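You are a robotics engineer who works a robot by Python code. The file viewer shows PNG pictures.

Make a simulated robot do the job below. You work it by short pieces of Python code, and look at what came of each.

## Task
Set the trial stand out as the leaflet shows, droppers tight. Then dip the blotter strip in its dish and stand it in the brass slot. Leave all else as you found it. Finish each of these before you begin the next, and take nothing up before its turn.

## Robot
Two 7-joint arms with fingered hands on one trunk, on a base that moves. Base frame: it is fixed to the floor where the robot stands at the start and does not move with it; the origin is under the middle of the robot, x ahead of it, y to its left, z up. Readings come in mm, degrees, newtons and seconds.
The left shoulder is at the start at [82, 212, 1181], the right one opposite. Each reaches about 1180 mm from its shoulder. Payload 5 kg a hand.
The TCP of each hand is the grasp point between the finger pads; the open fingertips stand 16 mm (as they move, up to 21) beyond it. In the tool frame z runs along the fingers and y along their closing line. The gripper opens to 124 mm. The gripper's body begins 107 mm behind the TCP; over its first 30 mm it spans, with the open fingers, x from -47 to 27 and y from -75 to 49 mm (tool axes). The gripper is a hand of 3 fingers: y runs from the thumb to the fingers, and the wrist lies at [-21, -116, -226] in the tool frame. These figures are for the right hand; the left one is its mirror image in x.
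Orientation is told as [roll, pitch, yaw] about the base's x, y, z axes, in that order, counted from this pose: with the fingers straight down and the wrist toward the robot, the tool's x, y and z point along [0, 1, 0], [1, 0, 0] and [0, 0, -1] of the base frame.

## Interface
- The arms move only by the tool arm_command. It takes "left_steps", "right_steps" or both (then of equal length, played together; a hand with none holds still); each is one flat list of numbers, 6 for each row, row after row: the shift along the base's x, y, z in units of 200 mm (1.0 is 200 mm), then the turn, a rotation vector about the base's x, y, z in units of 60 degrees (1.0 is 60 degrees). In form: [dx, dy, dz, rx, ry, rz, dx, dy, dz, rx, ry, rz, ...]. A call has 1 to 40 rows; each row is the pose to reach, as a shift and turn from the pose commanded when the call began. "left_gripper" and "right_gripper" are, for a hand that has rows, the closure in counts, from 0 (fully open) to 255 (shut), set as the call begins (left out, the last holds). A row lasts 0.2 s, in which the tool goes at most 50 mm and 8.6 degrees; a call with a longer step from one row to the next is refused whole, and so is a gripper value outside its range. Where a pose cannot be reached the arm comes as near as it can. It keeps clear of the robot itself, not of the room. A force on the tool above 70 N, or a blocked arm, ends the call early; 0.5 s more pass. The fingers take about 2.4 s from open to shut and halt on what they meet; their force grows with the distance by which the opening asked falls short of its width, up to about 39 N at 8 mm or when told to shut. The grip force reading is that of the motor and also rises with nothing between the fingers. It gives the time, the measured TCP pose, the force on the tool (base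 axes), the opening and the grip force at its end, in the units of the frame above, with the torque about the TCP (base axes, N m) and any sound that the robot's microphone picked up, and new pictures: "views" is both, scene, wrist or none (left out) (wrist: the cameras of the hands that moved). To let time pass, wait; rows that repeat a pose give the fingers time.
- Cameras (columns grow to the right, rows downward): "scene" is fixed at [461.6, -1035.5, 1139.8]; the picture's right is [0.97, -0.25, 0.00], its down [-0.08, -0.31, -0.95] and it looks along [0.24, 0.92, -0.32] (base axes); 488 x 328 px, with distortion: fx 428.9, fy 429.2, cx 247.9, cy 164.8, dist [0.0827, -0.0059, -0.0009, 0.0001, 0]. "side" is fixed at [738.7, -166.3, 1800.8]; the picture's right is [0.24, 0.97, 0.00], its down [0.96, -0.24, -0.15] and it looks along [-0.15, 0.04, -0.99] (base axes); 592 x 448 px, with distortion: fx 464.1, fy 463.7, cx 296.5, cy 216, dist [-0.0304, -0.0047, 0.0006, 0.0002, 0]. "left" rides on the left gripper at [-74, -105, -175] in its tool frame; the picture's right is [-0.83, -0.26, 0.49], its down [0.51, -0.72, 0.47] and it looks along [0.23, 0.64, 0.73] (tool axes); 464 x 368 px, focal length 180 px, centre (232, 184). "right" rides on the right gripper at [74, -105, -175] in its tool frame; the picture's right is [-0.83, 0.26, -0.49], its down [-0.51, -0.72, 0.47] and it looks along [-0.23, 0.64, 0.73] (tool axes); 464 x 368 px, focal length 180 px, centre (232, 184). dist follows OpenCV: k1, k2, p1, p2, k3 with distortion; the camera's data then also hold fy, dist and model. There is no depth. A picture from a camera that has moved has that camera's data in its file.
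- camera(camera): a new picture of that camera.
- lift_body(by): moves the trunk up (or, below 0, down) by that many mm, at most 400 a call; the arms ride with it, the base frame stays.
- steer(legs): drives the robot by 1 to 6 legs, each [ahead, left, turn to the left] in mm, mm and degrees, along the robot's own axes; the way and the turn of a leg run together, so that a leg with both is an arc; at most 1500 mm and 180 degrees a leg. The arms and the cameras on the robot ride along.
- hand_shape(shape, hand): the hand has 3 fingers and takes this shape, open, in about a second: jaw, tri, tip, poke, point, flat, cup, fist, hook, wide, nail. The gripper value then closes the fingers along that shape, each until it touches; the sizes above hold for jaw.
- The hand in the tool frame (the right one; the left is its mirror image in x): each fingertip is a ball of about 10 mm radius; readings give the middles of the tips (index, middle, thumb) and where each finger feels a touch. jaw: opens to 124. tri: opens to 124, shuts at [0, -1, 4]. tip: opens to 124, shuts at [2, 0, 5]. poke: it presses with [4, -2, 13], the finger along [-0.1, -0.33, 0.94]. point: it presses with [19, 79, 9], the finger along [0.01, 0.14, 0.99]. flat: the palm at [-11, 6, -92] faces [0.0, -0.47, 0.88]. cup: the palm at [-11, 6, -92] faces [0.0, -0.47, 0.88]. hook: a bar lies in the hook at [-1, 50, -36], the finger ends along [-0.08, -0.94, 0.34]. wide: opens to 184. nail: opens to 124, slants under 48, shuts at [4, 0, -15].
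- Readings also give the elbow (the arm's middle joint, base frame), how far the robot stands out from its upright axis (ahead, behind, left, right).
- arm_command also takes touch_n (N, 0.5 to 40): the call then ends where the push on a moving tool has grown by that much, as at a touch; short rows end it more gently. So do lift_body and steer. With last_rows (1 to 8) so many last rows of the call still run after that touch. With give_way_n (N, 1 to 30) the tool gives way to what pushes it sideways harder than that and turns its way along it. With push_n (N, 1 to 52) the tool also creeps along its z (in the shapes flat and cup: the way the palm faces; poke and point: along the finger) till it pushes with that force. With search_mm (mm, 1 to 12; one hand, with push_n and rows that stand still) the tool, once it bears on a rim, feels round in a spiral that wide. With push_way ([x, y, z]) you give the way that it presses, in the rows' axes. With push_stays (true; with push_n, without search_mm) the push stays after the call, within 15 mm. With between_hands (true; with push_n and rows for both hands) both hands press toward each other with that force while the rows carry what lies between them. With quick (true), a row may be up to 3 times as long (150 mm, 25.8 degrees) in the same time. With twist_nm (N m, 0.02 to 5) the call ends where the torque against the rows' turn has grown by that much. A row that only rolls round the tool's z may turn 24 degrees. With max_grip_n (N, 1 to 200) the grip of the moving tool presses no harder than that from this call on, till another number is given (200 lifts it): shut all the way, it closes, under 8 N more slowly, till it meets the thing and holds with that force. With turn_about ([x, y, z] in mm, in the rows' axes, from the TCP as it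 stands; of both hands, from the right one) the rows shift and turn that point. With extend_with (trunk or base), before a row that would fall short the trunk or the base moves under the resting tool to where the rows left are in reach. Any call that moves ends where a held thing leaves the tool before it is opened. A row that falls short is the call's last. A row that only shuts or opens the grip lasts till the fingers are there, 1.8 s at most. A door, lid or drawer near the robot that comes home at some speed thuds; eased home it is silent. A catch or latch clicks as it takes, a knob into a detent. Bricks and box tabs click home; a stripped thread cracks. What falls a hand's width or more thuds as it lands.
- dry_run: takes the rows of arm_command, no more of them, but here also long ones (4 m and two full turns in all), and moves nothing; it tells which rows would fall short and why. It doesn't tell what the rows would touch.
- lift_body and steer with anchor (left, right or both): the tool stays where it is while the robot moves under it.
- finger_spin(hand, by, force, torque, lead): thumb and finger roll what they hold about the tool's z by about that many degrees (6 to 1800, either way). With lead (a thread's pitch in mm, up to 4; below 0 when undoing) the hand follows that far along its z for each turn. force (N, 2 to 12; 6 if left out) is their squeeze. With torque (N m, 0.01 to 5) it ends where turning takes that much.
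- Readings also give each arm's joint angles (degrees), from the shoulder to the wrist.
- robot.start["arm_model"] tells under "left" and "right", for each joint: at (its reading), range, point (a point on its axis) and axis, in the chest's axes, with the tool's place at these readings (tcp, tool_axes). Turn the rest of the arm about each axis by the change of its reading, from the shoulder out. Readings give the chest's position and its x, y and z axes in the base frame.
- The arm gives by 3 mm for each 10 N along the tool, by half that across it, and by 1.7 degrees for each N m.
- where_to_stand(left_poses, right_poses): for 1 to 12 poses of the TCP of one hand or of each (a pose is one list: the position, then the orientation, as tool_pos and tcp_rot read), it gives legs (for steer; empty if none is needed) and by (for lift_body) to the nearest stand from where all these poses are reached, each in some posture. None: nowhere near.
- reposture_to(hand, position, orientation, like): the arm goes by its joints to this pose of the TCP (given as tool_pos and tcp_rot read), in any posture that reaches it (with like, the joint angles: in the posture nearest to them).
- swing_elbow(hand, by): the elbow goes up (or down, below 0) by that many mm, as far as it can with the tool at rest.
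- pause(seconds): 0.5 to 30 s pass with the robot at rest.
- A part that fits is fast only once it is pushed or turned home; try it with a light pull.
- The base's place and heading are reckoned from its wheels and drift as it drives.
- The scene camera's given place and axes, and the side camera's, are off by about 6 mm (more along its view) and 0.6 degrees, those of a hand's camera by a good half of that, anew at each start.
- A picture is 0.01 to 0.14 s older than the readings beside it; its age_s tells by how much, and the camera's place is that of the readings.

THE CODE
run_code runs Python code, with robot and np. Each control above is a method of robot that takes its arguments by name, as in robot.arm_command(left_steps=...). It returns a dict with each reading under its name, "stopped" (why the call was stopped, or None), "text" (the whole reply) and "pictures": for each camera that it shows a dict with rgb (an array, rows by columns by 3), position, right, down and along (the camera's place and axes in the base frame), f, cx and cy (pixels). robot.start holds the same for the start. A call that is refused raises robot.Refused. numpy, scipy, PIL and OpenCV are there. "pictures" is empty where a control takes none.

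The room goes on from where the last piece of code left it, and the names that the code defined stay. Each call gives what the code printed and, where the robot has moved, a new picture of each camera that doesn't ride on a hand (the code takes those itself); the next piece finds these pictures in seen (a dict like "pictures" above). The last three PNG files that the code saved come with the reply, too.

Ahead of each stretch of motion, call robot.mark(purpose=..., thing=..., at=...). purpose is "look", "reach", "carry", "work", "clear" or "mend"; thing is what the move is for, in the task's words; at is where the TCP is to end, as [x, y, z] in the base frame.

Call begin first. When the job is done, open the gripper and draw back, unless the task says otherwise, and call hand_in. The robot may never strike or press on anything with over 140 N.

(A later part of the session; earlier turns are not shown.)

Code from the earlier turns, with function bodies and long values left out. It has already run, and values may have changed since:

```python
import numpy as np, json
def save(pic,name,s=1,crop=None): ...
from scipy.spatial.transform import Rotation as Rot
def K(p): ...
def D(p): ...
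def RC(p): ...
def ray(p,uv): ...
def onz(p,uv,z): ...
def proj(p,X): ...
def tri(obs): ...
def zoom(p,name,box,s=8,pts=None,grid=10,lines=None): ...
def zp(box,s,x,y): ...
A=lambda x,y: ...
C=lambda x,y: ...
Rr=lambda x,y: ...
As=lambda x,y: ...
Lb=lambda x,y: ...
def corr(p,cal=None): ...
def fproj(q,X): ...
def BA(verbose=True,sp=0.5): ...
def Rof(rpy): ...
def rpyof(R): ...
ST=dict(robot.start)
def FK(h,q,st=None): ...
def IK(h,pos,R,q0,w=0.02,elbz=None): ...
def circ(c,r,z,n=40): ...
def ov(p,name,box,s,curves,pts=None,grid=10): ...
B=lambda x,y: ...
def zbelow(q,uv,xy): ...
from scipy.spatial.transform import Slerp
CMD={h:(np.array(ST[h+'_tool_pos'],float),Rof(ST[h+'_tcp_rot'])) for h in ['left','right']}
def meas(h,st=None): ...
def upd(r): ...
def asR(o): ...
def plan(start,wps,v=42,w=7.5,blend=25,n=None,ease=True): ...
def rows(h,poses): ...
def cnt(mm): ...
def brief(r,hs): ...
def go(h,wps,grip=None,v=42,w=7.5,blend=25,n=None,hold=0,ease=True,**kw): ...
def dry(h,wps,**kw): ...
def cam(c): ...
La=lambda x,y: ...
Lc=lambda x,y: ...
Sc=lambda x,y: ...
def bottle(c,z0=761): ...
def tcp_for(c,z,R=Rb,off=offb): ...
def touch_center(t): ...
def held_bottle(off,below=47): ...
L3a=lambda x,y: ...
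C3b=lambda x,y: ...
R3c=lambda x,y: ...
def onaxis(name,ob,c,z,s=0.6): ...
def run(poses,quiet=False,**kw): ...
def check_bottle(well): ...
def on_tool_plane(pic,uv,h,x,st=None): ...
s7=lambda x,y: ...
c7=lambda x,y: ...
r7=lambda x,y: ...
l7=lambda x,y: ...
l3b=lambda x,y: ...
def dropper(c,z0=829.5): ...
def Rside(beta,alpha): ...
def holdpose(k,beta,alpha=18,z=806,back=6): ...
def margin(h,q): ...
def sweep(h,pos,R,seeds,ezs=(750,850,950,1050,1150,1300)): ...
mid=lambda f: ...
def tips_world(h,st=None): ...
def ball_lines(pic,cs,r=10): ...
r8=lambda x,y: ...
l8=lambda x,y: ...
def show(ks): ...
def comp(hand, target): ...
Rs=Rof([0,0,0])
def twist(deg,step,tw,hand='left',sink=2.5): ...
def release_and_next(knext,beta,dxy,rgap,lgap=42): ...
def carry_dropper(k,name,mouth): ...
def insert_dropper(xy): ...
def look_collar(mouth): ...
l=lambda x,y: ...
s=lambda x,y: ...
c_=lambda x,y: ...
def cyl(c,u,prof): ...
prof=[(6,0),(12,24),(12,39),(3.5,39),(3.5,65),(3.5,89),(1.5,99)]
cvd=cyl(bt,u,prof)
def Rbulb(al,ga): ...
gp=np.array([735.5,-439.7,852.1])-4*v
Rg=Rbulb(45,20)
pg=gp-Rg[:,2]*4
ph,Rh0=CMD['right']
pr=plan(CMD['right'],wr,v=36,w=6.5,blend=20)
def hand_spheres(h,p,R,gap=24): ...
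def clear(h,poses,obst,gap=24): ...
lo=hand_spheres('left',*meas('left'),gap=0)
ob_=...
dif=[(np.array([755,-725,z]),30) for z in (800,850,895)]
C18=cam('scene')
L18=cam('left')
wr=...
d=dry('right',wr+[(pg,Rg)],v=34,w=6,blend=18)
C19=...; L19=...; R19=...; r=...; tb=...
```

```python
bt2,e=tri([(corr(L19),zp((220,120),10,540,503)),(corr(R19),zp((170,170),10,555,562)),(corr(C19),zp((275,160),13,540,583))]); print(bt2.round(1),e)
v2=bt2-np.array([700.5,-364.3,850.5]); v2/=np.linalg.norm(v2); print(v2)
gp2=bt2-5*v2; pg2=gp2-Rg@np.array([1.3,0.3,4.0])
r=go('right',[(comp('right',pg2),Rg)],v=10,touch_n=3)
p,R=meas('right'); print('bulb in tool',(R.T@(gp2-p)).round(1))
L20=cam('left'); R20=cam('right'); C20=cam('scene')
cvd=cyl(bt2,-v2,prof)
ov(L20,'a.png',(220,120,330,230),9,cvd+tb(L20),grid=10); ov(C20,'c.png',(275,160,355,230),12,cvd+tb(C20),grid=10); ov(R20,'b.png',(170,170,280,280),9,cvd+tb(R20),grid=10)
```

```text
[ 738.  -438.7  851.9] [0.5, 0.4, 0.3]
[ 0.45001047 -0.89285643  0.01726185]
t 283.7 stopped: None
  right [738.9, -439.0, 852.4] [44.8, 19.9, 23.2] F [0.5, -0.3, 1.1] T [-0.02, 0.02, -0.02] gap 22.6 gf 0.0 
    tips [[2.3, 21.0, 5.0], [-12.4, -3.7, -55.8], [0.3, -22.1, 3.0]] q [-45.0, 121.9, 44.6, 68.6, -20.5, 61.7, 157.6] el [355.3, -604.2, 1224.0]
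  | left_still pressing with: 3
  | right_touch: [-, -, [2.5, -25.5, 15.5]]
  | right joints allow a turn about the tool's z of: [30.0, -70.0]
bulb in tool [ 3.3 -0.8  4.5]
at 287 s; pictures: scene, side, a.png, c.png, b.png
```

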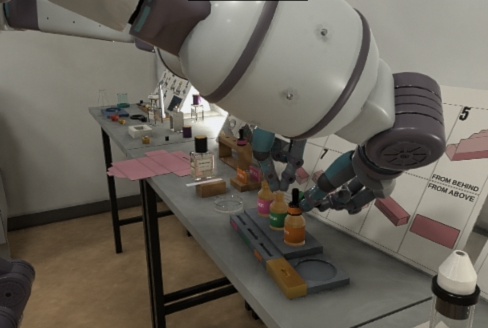

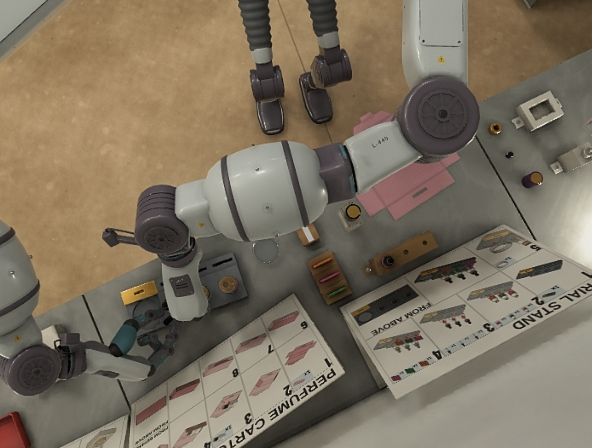

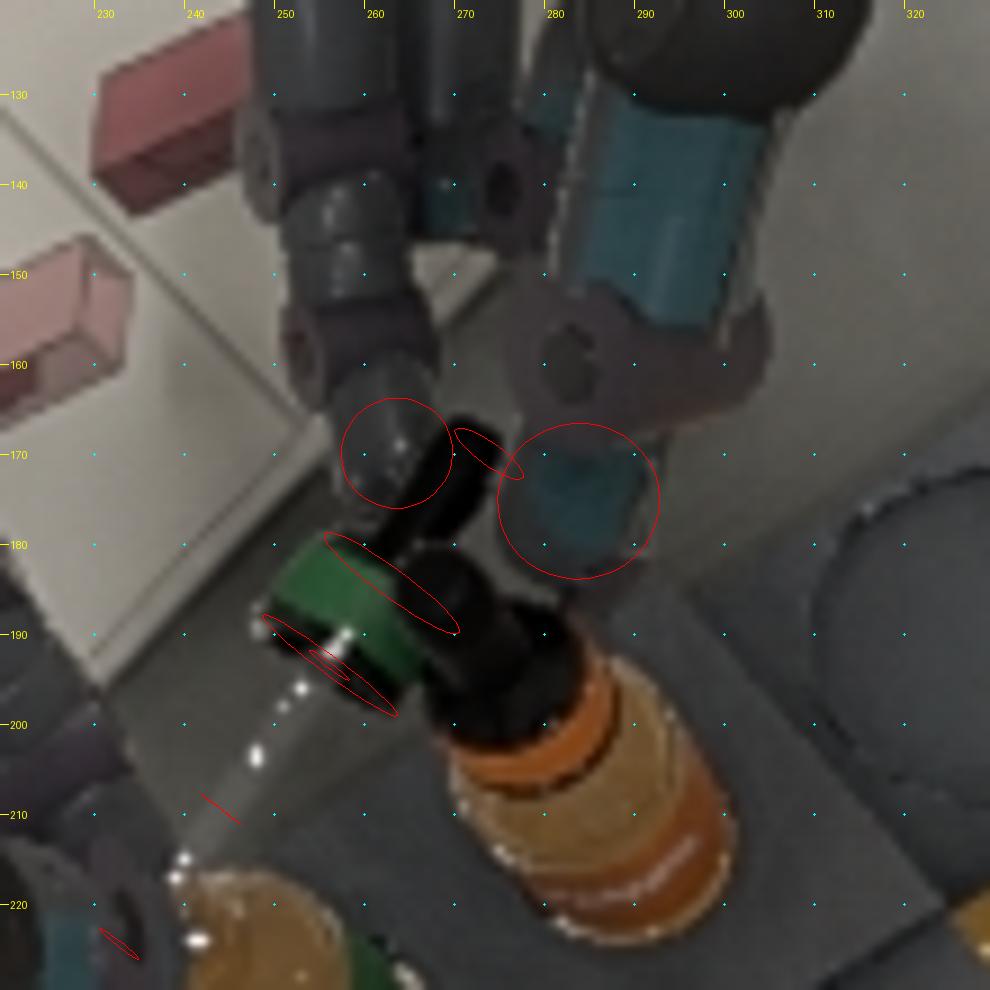

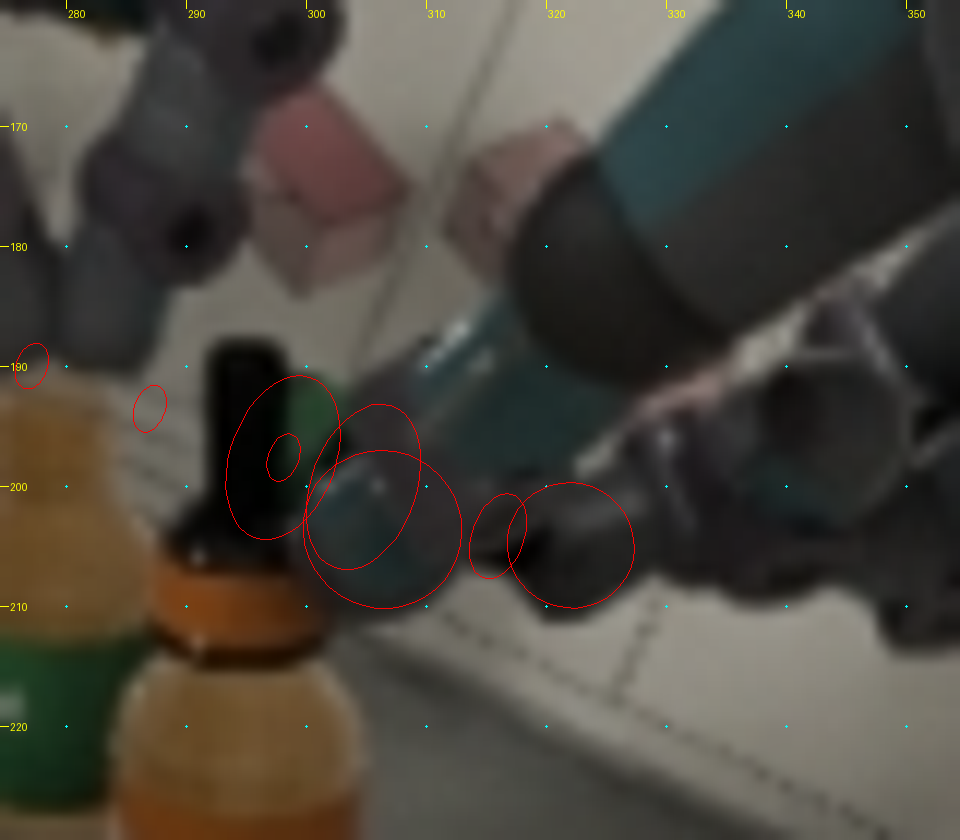

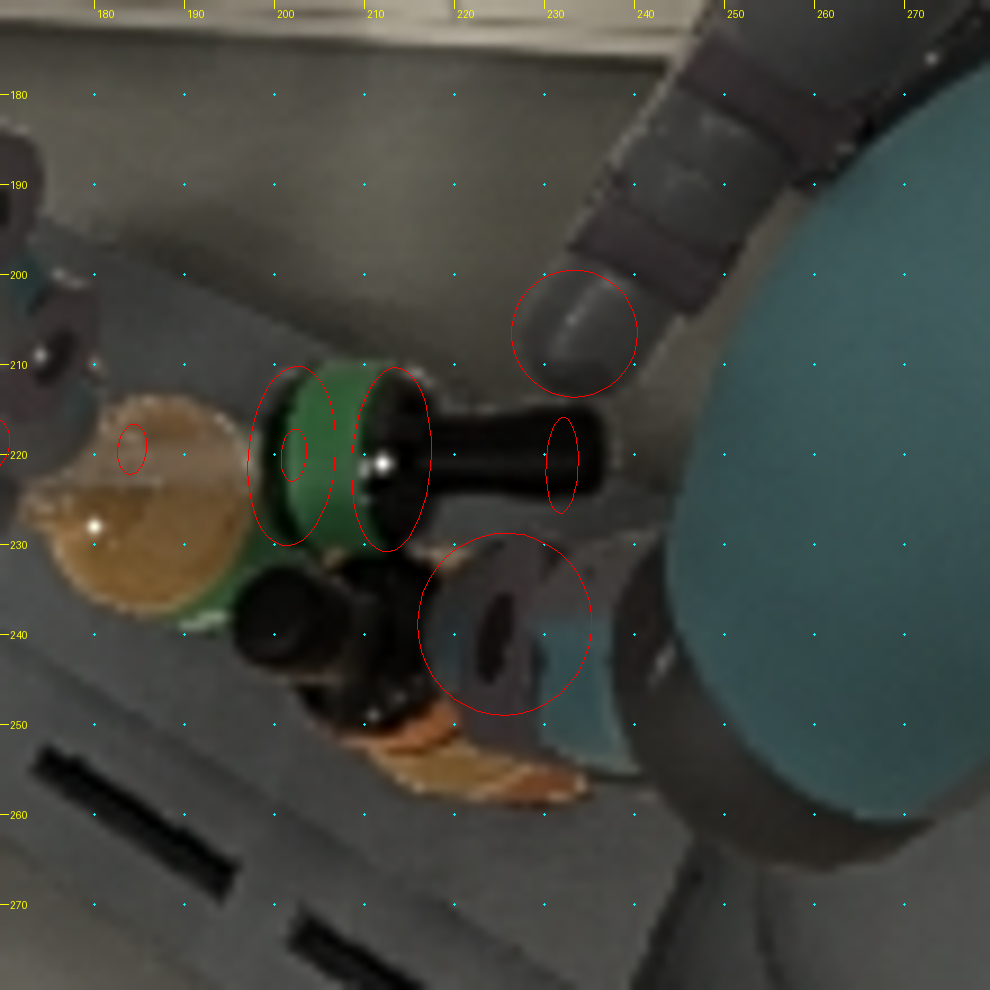

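```python
bt3,e=tri([(corr(L20),zp((220,120),9,472,447)),(corr(R20),zp((170,170),9,567,450))]); print(bt3.round(1),e)
v3=bt3-np.array([699.5,-364.3,850.5]); v3/=np.linalg.norm(v3); gp3=bt3-6*v3
p,R=meas('right'); b=R.T@(gp3-p); print('bulb in tool',b.round(1))
acr=np.cross(R[:,1],v3); acr/=np.linalg.norm(acr)
dlt=R@(b-np.array([1.3,0.3,4.0])); mv=acr*(dlt@acr)+R[:,1]*(dlt@R[:,1]); print('move',mv.round(1))
if np.linalg.norm(mv)<4.5:
    r=run({'right':[(CMD['right'][0]+mv,Rg)]*2},quiet=True)
    r=run({'right':[CMD['right']]},right_gripper=255,max_grip_n=8)
    p,R=meas('right'); print('bulb in tool',(R.T@(gp3-p)).round(1))
    L20=cam('left'); R20=cam('right'); C20=cam('scene'); cvd=cyl(bt3,-v3,prof)
    ov(L20,'a.png',(220,120,330,230),9,cvd+tb(L20),grid=10); ov(C20,'c.png',(275,160,355,230),12,cvd+tb(C20),grid=10); ov(R20,'b.png',(170,170,280,280),9,cvd+tb(R20),grid=10)
```

```text
[ 740.2 -437.7  852.1] [0.6, 0.6]
bulb in tool [4.7 1.2 4.7]
move [1.4 0.7 1.6]
t 293.0 stopped: None
  right [739.3, -437.7, 854.2] [44.8, 19.9, 23.2] F [0.2, 1.3, 0.1] T [0.0, 0.01, -0.02] gap 12.6 gf 7.7 
    tips [[2.8, 13.4, 4.1], [-13.0, -4.2, -58.9], [0.7, -14.8, 2.9]] q [-44.9, 122.0, 44.6, 68.6, -20.5, 61.7, 157.7] el [354.5, -603.5, 1222.0]
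  | left_mean force: [0.09, 0.12, 2.88]
  | left_still pressing with: 3
  | right_mean force: [0.29, -0.41, 0.39]
  | right_touch: [[5.6, 5.5, 2.1], -, [0.3, -6.2, 3.7]]
  | right joints allow a turn about the tool's z of: [30.0, -70.0]
  | heard: click
bulb in tool [2.6 1.  5.4]
at 296 s; pictures: scene, side, a.png, c.png, b.png
```

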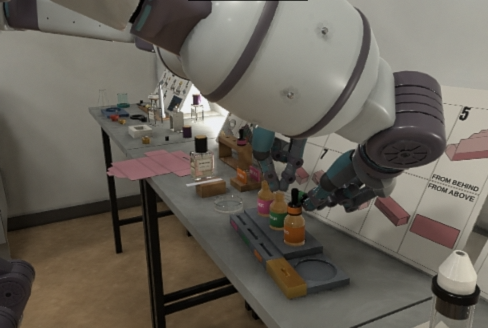

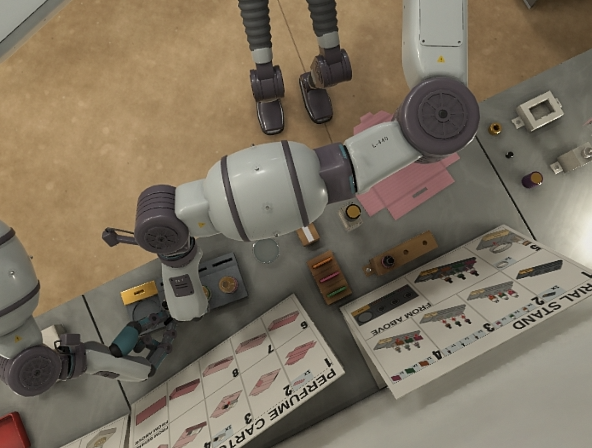

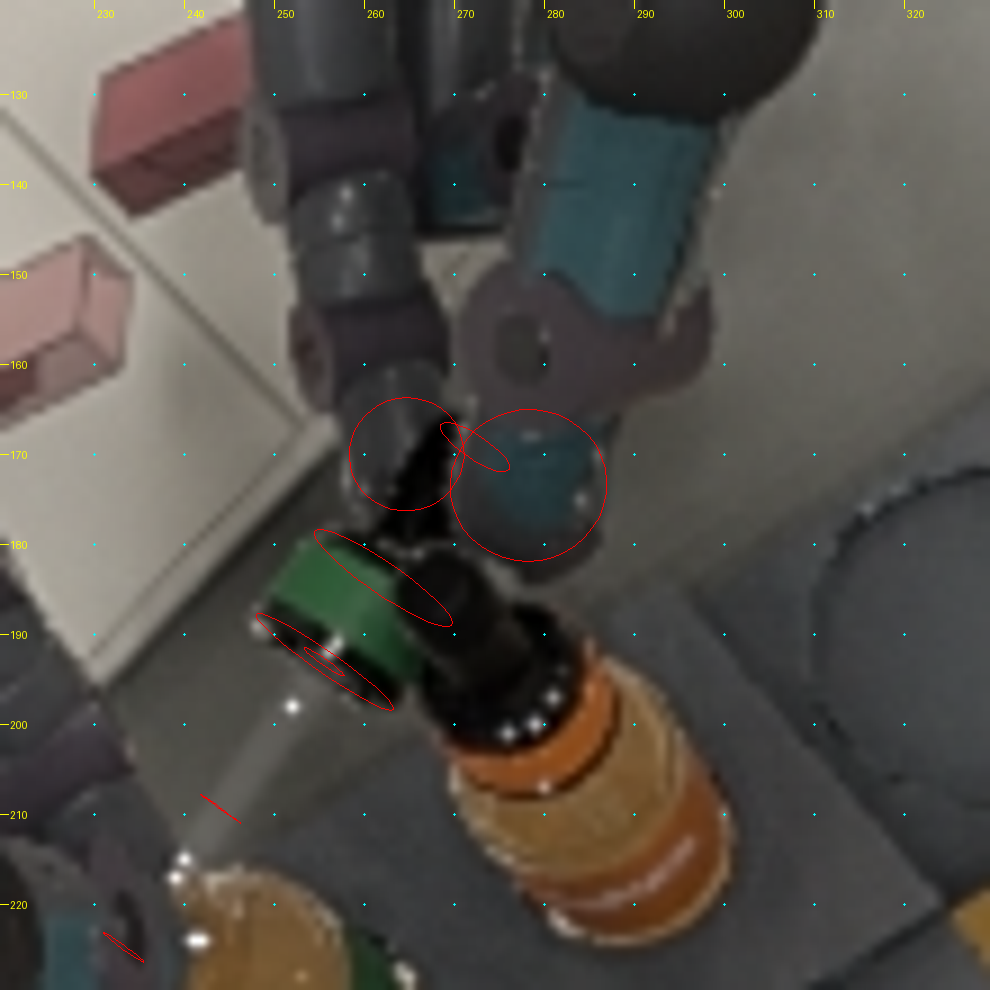

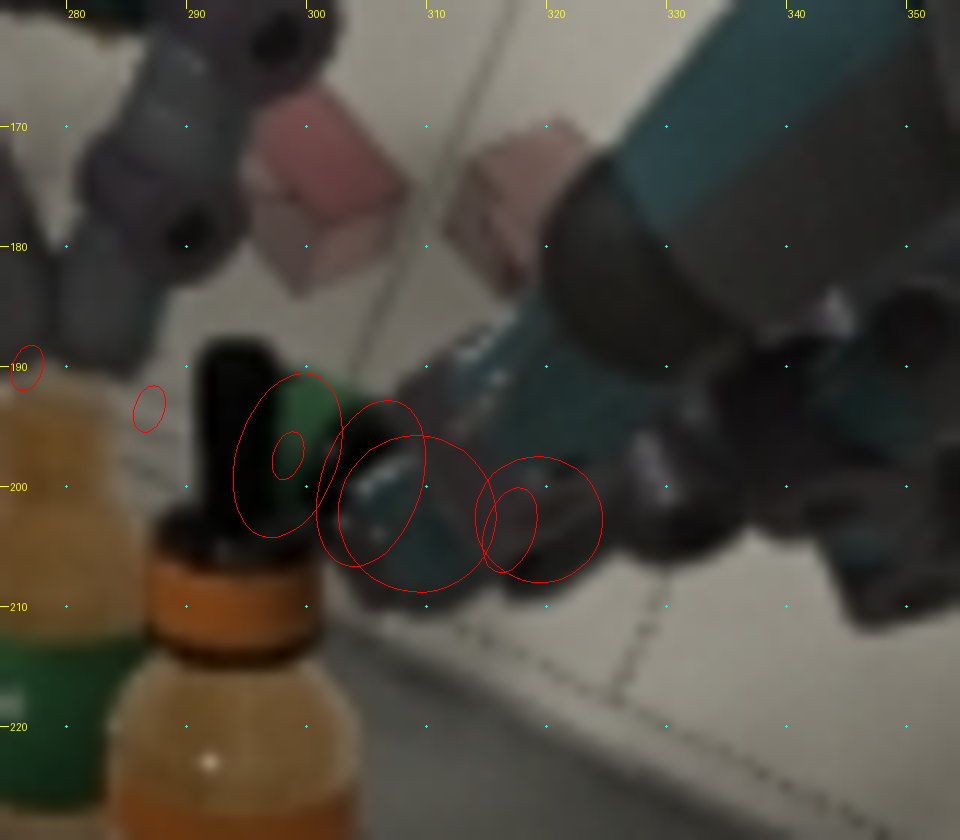

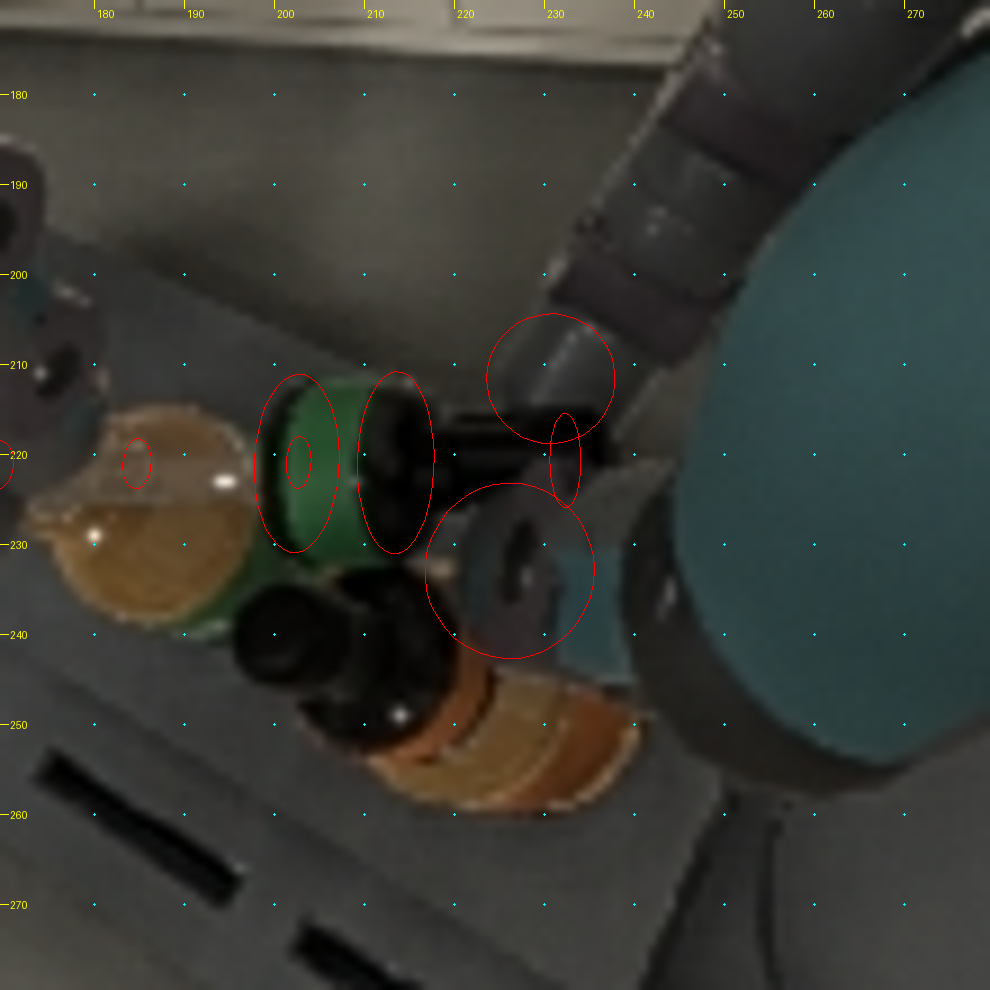

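```python
CMD['left']=meas('left'); pl0=CMD['left'][0]
r=go('left',[(pl0+[0,2,8],Rs)],n=2,quiet=True)
r=go('left',[(pl0+[0,20,45],Rs),([690,-170,930],Rs)],grip=cnt(42)); brief(r,['right'])
R21=cam('right'); C21=cam('scene'); S21=cam('side'); L21=cam('left')
ov(R21,'b.png',(150,170,280,280),9,cvd,grid=10); ov(S21,'a.png',(150,270,230,340),14,cvd,grid=10); ov(C21,'c.png',(260,160,340,230),12,cvd,grid=10)
```

```text
t 303.2 stopped: None
  left [692.0, -169.9, 928.1] [0.1, 0.2, 0.2] F [0.3, 0.1, 1.1] T [-0.02, 0.01, 0.03] gap 42.1 gf 0.1 
    tips [[-1.6, 30.1, 5.2], [13.5, -4.1, -57.8], [-0.1, -31.6, 4.4]] q [117.7, 14.2, -89.4, 106.0, 49.8, -91.7, 91.2] el [553.6, 294.9, 1154.3]
  | right_touch: [[4.2, 5.9, 2.8], -, [0.3, -5.2, 4.9]]
  | left joints allow a turn about the tool's z of: [240.0, -90.0]
t 303.2 stopped: None
  right [739.4, -437.9, 854.4] [44.8, 19.9, 23.2] F [-0.5, 0.5, 0.0] T [0.03, 0.03, -0.01] gap 6.1 gf 8.3 
    tips [[2.5, 12.7, 4.9], [-13.3, -2.8, -71.1], [-0.5, -12.9, 2.9]] q [-44.3, 122.2, 43.7, 68.6, -19.8, 61.6, 157.4] el [354.0, -604.9, 1224.4]
  | right_touch: [[4.2, 5.9, 2.8], -, [0.3, -5.2, 4.9]]
  | left joints allow a turn about the tool's z of: [240.0, -90.0]
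at 307 s; pictures: scene, side, b.png, a.png, c.png
```

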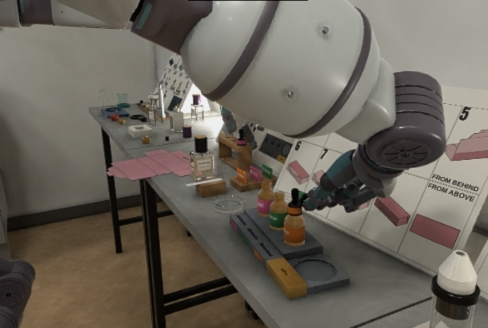

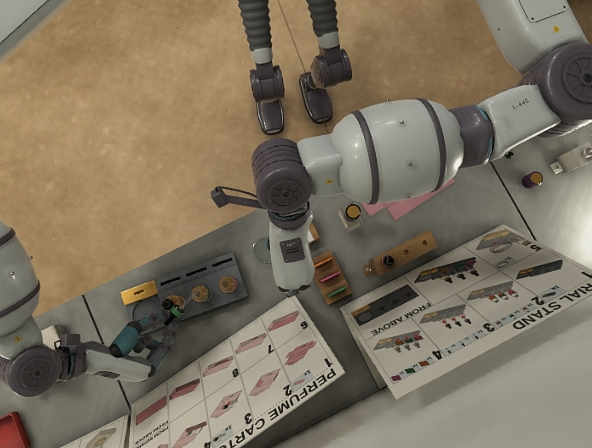

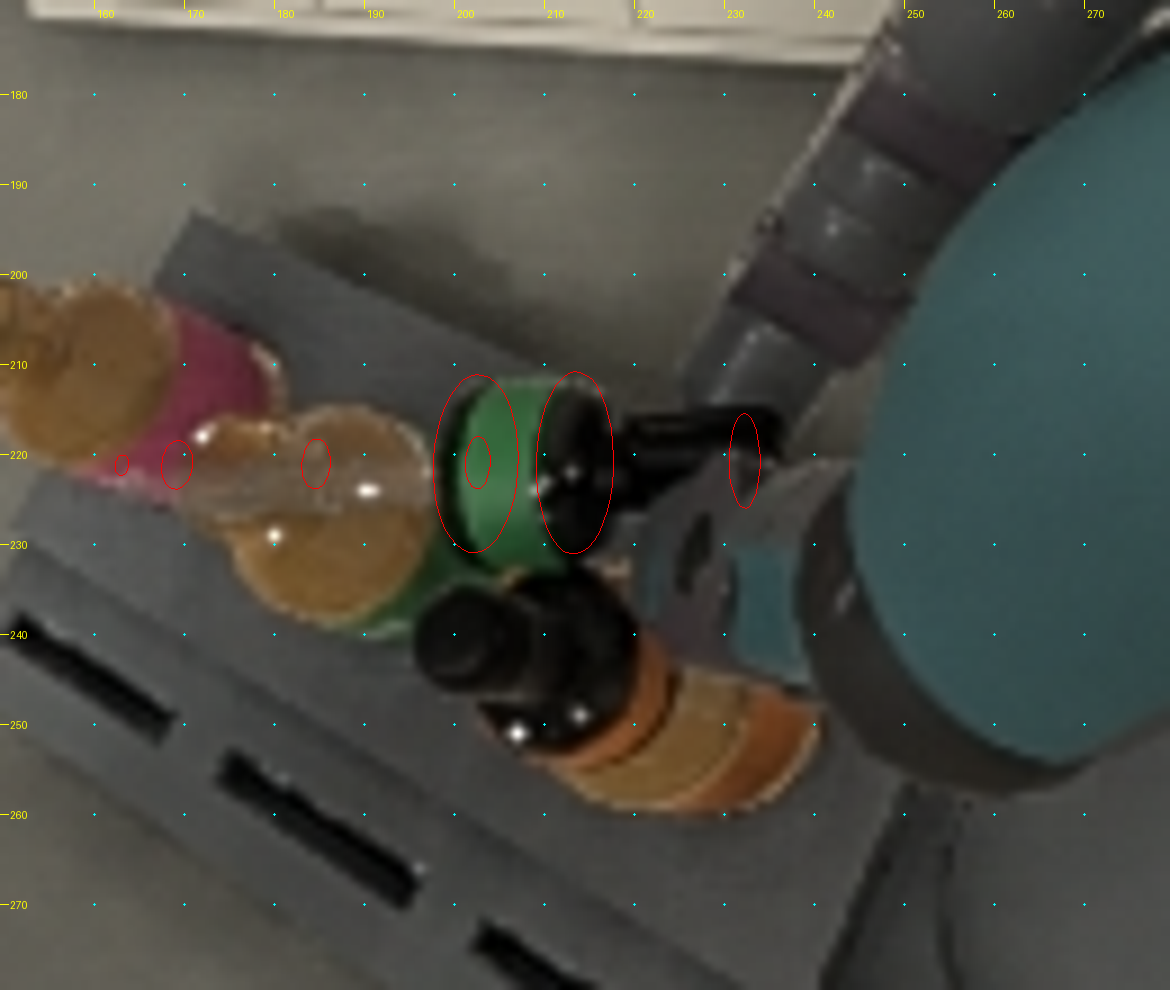

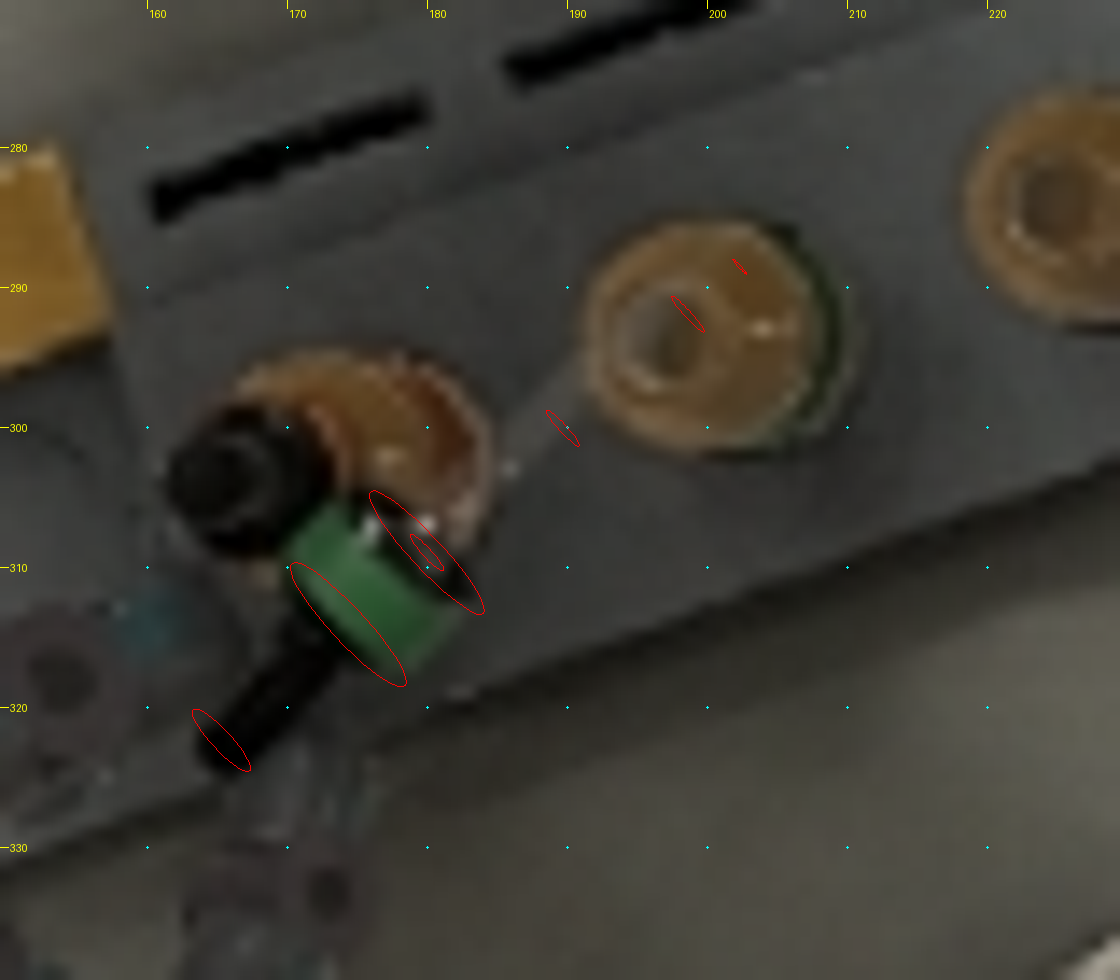

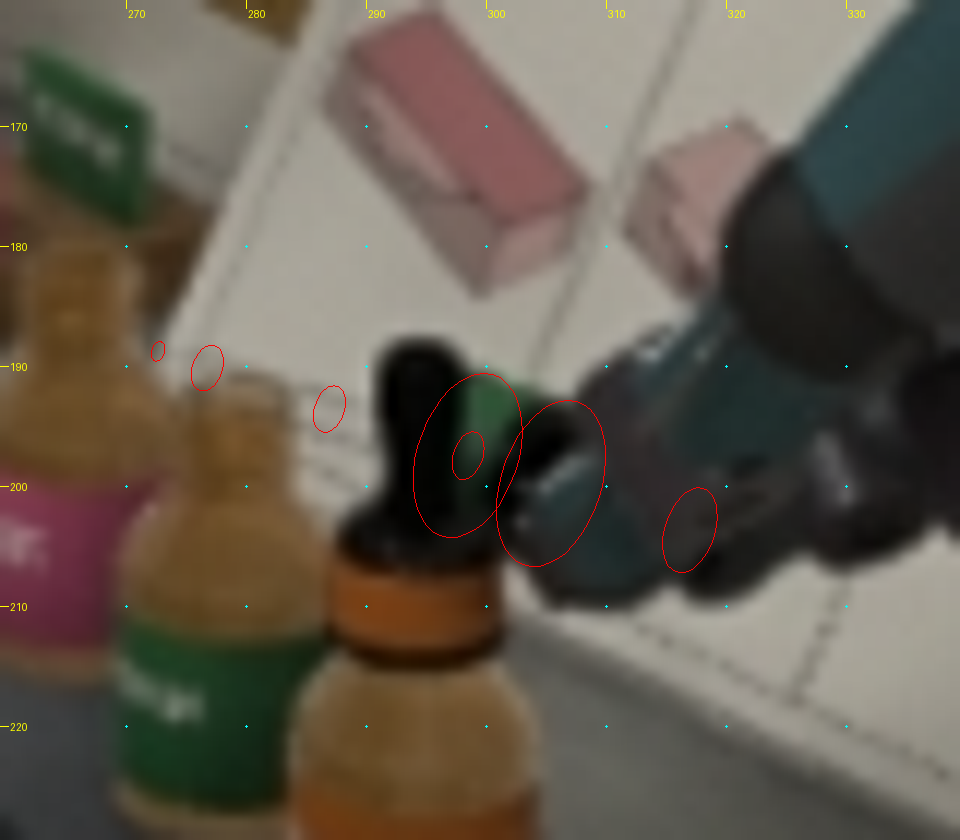

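```python
p,R=meas('right'); tipw=bt3-99*v3+np.array([-1.2,-0.6,0])
TIP=R.T@(tipw-p); B0=np.array([2.0,0.3,3.8]); ax=(TIP-B0)/np.linalg.norm(TIP-B0); print(TIP.round(1),ax.round(3))
def upright(R,ax,yaw):
    a=R@ax; k=np.cross(a,[0,0,-1.]); ang=np.arccos(-a[2]); Q=Rot.from_rotvec(k/np.linalg.norm(k)*ang).as_matrix()
    return Rot.from_euler('z',yaw,degrees=True).as_matrix()@Q@R
def tip_path(R0_,tip0,Rf,tipf,n,lift=22):
    sl=Slerp([0,1],Rot.from_matrix([R0_,Rf])); out=[]
    for s in np.linspace(0,1,n+1)[1:]:
        e=.5*(s+(3*s*s-2*s**3)); Rm=sl(e).as_matrix(); t=tip0+(tipf-tip0)*e+[0,0,lift*np.sin(np.pi*e)**.6]; out.append((t-Rm@TIP,Rm))
    return out
mouthG=np.array([699.3,-364.6,847.4]); lo=hand_spheres('left',*meas('left'),gap=42)
up=np.array([3,1,14.]); cands={}
for yaw in (-30,0,25,50):
    Rf=upright(R,ax,yaw); ps=[(CMD['right'][0]+up*.4,Rg),(CMD['right'][0]+up,Rg)]+tip_path(Rg,tipw+up,Rf,mouthG+[0,0,14],20,lift=10); cands[yaw]=ps
    pf=ps[-1][0]; print(yaw,'wrist',(pf+Rf@[-21,-116,-226]).round(0),'cam',(pf+Rf@[74,-105,-175]).round(0),'clear',min(clear('right',ps,lo,12))[0],min(clear('right',ps+[(pf-[0,0,85],Rf)],ob_,12))[0])
    d=robot.dry_run(right_steps=rows('right',ps+[(pf-[0,0,42],Rf),(pf-[0,0,85],Rf)])); print('   ',d['text'].split('\n')[0][:200])
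```

```text
[64.4 -8.5 74.6] [ 0.659 -0.093  0.747]
-30 wrist [ 622. -192. 1132.] cam [ 655. -164. 1033.] clear -58 9
    right hand would fall short: row 11, 12, 13, 14, 15, 16, 17, 18, 19, 20, 21, 22, 23, 24 (row 11: joint 2, 7 at its end (1 is at the shoulder); short by 7.0 mm and 5.0 degrees; the last pose is in reac
0 wrist [ 546. -253. 1132.] cam [ 560. -213. 1033.] clear -34 9
    right hand would fall short: row 13, 14, 15, 16, 17, 18, 19, 20, 21, 22, 23, 24 (row 13: joint 2, 7 at its end (1 is at the shoulder); short by 8.0 mm and 5.0 degrees; another posture of the arm reach
25 wrist [ 513. -328. 1132.] cam [ 509. -286. 1033.] clear 28 9
    right hand would fall short: row 15, 16, 17, 18, 19, 20, 21, 22, 23, 24 (row 15: joint 2, 7 at its end (1 is at the shoulder); short by 5.0 mm and 3.0 degrees; another posture of the arm reaches the l
50 wrist [ 515. -410. 1132.] cam [ 494. -374. 1033.] clear 73 9
    every row is in reach
at 313 s; pictures: scene, side
```

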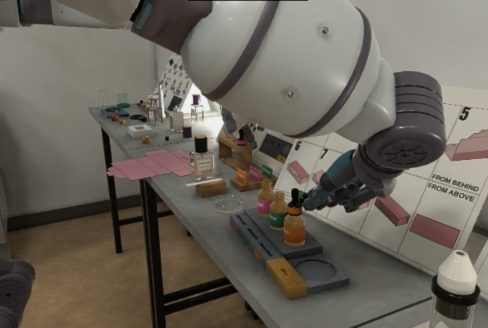

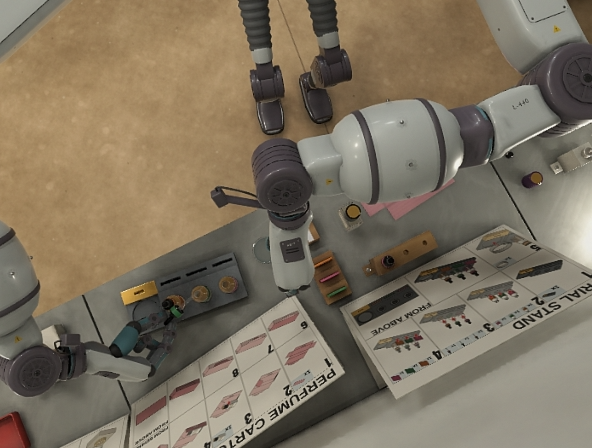

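```python
robot.mark(purpose='mend',thing='green dropper',at=(cands[50][-1][0]-[0,0,85]).tolist())
r=run({'right':cands[50]+[cands[50][-1]]})
R22=cam('right'); C22=cam('scene'); S22=cam('side'); L22=cam('left')
p,R=meas('right'); a=R@ax; t=p+R@TIP
prof2=[(1.5,0),(3.5,10),(3.5,35),(3.5,60),(12,60),(12,75),(6,99)]
cvd=cyl(t,-a+[1e-4,0,0],prof2)+[circ(mouthG,8.8,847.4)]
def around(pic,X,w,h):
    u,v=proj(corr(pic),X)[0].astype(int); return (u-w//2,v-h//2,u+w//2,v+h//2)
mid_=t+[0,0,30]
ov(R22,'b.png',around(R22,mid_,130,130),9,cvd,grid=10); ov(L22,'a.png',around(L22,mid_,130,130),9,cvd,grid=10); ov(C22,'c.png',around(C22,mid_,70,100),13,cvd,grid=10)
```

```text
t 319.0 stopped: None
  right [699.0, -366.0, 960.8] [-41.8, -5.6, 59.3] F [-0.5, -0.2, 0.8] T [0.0, 0.03, -0.01] gap 8.6 gf 8.0 
    tips [[3.4, 12.7, 4.5], [-13.3, -2.8, -71.1], [0.9, -12.9, 3.8]] q [-47.1, 96.4, 70.4, 126.5, -130.7, 32.7, 173.3] el [168.7, -686.8, 1188.9]
  | right_touch: [[3.9, 4.6, 2.5], -, [0.1, -5.9, 5.0]]
  | right joints allow a turn about the tool's z of: [0.0, -150.0]
at 322 s; pictures: scene, side, b.png, a.png, c.png
```

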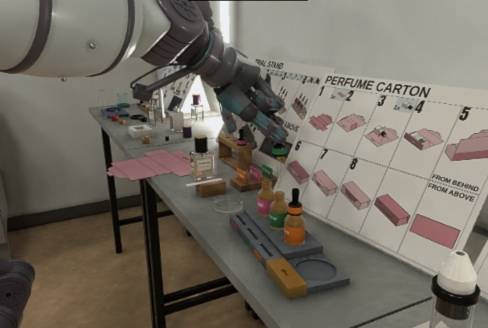

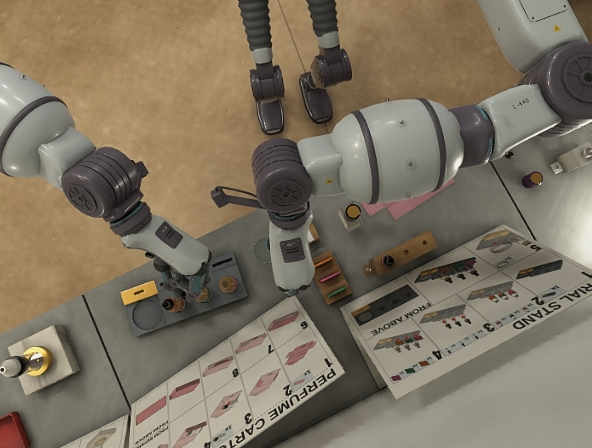

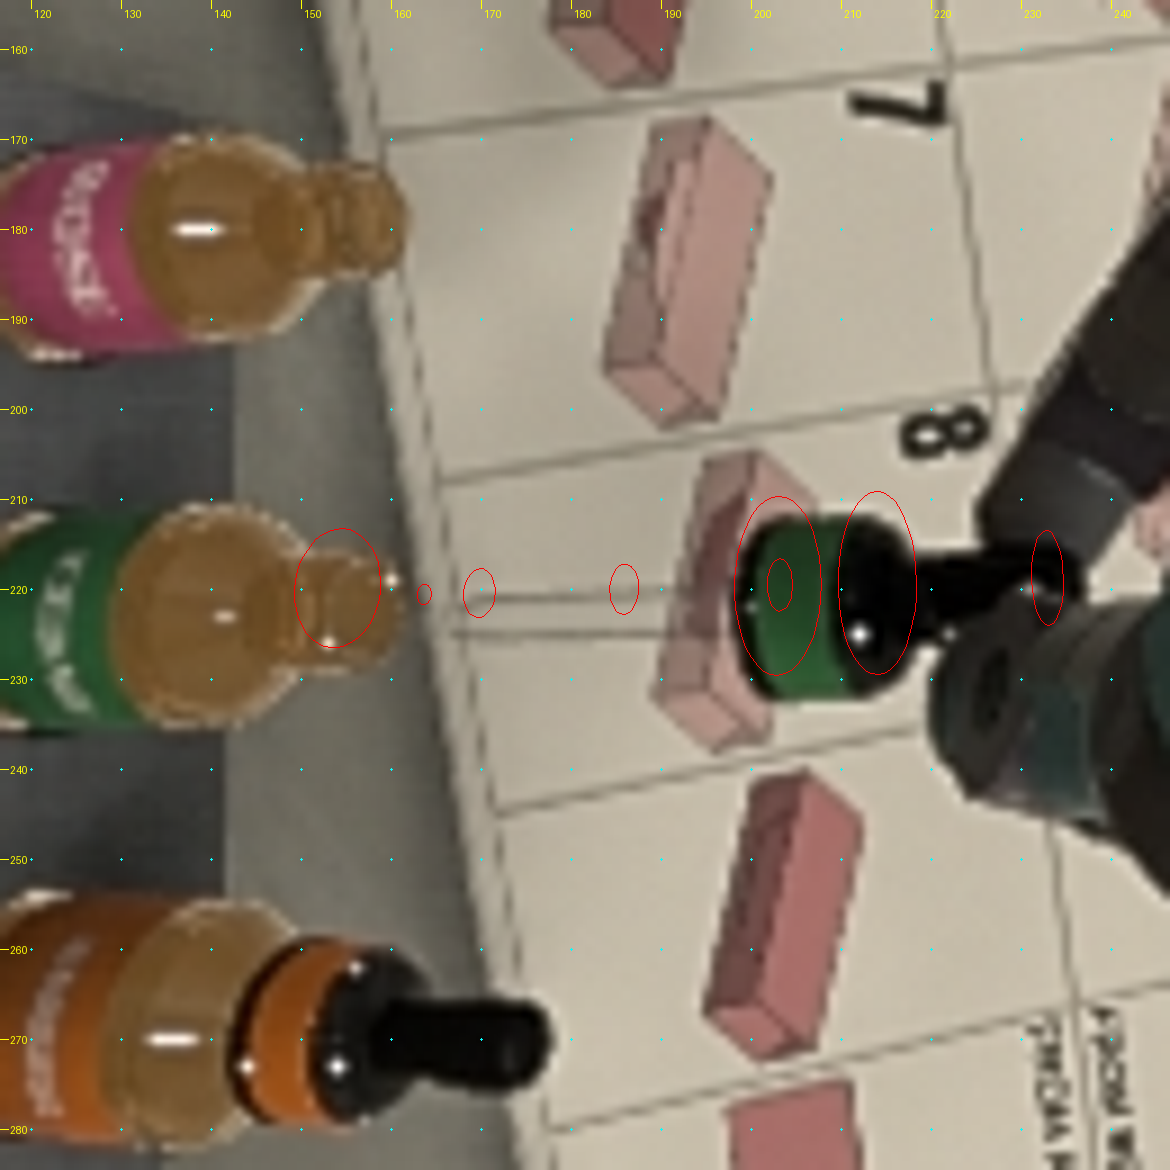

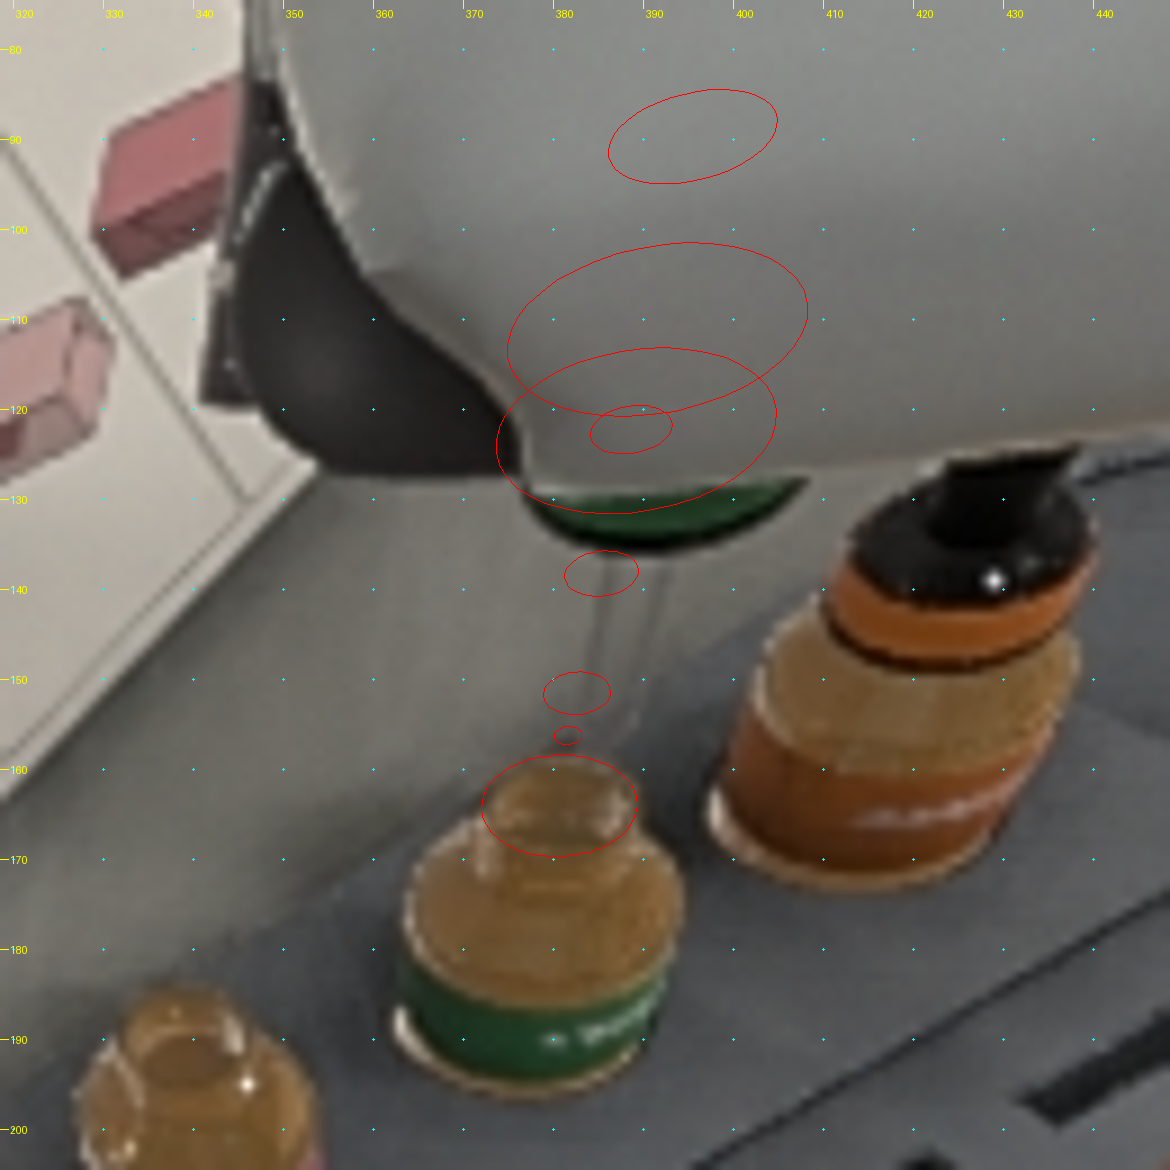

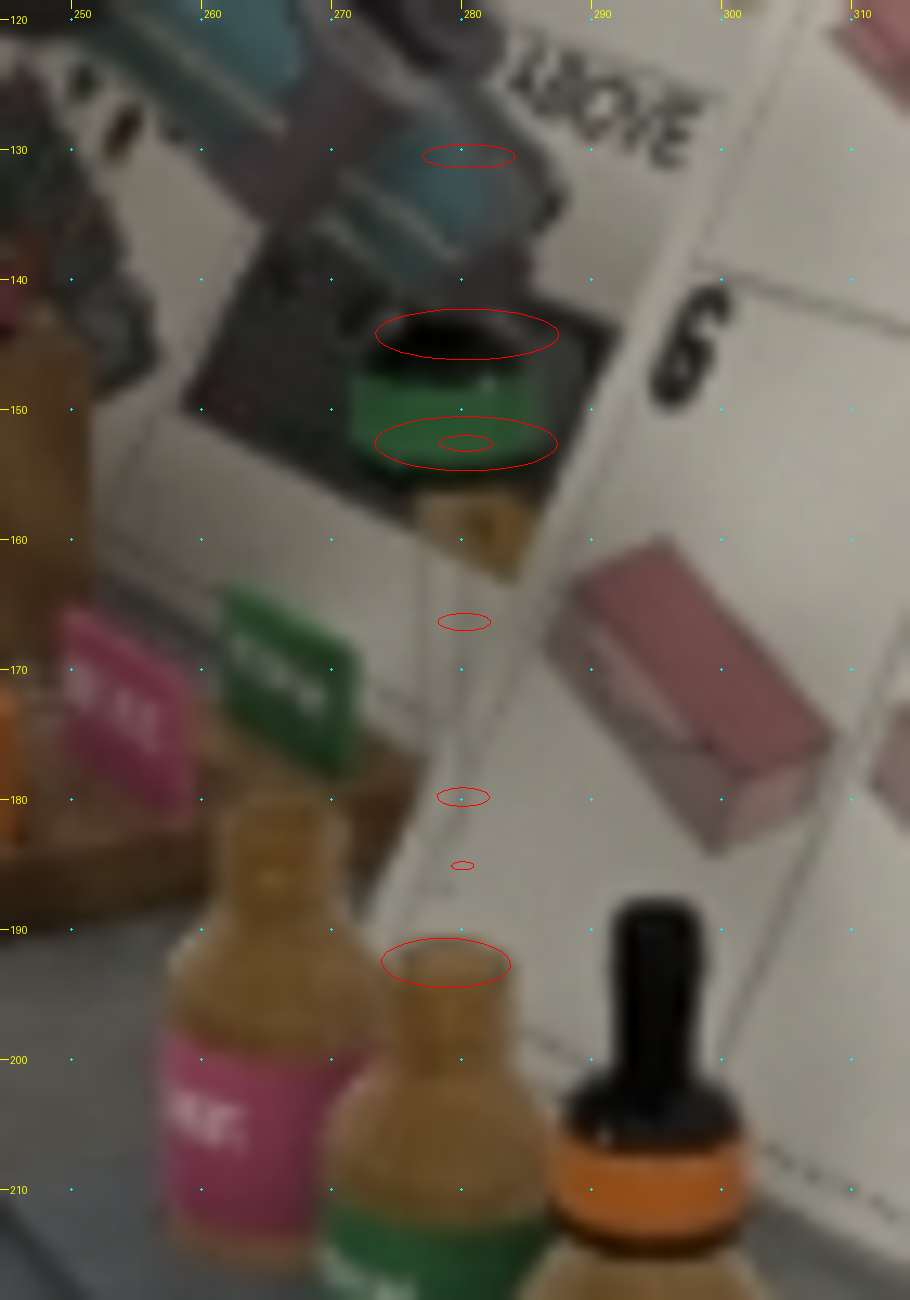

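```python
Rf=CMD['right'][1]
r=go('right',[(CMD['right'][0]+[2.7,1.5,-7],Rf)],n=2,hold=1)
def enh(pic,box,s,name,lo=2,hi=98):
    x0,y0,x1,y1=box; a=np.asarray(pic['rgb'])[y0:y1,x0:x1].astype(float); l,h_=np.percentile(a,[lo,hi]); q=dict(pic); b=np.clip((np.asarray(pic['rgb']).astype(float)-l)/(h_-l)*255,0,255); q['rgb']=b; zoom(q,name,box,s,grid=5)
R22=cam('right'); C22=cam('scene'); L22=cam('left')
m_=mouthG+[0,0,12]
BX=[around(x,m_,w,h) for x,w,h in [(L22,50,60),(R22,60,40),(C22,36,50)]]; print(BX)
enh(L22,BX[0],18,'a.png'); enh(R22,BX[1],18,'b.png'); enh(C22,BX[2],22,'c.png')
```

```text
t 327.5 stopped: None
  right [701.0, -365.1, 954.1] [-41.8, -5.6, 59.3] F [0.4, -0.3, -0.3] T [0.0, 0.01, 0.04] gap 8.6 gf 7.4 
    tips [[3.4, 12.7, 4.5], [-13.3, -2.8, -71.1], [0.9, -12.9, 3.8]] q [-55.4, 96.5, 78.3, 126.2, -131.4, 33.0, 173.1] el [170.9, -683.3, 1179.3]
  | right_touch: [[4.0, 5.4, 3.1], -, [0.1, -4.5, 4.9]]
  | right joints allow a turn about the tool's z of: [0.0, -150.0]
[(np.int64(356), np.int64(128), np.int64(406), np.int64(188)), (np.int64(134), np.int64(200), np.int64(194), np.int64(240)), (np.int64(260), np.int64(161), np.int64(296), np.int64(211))]
at 330 s; pictures: scene, side, a.png, b.png, c.png
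```

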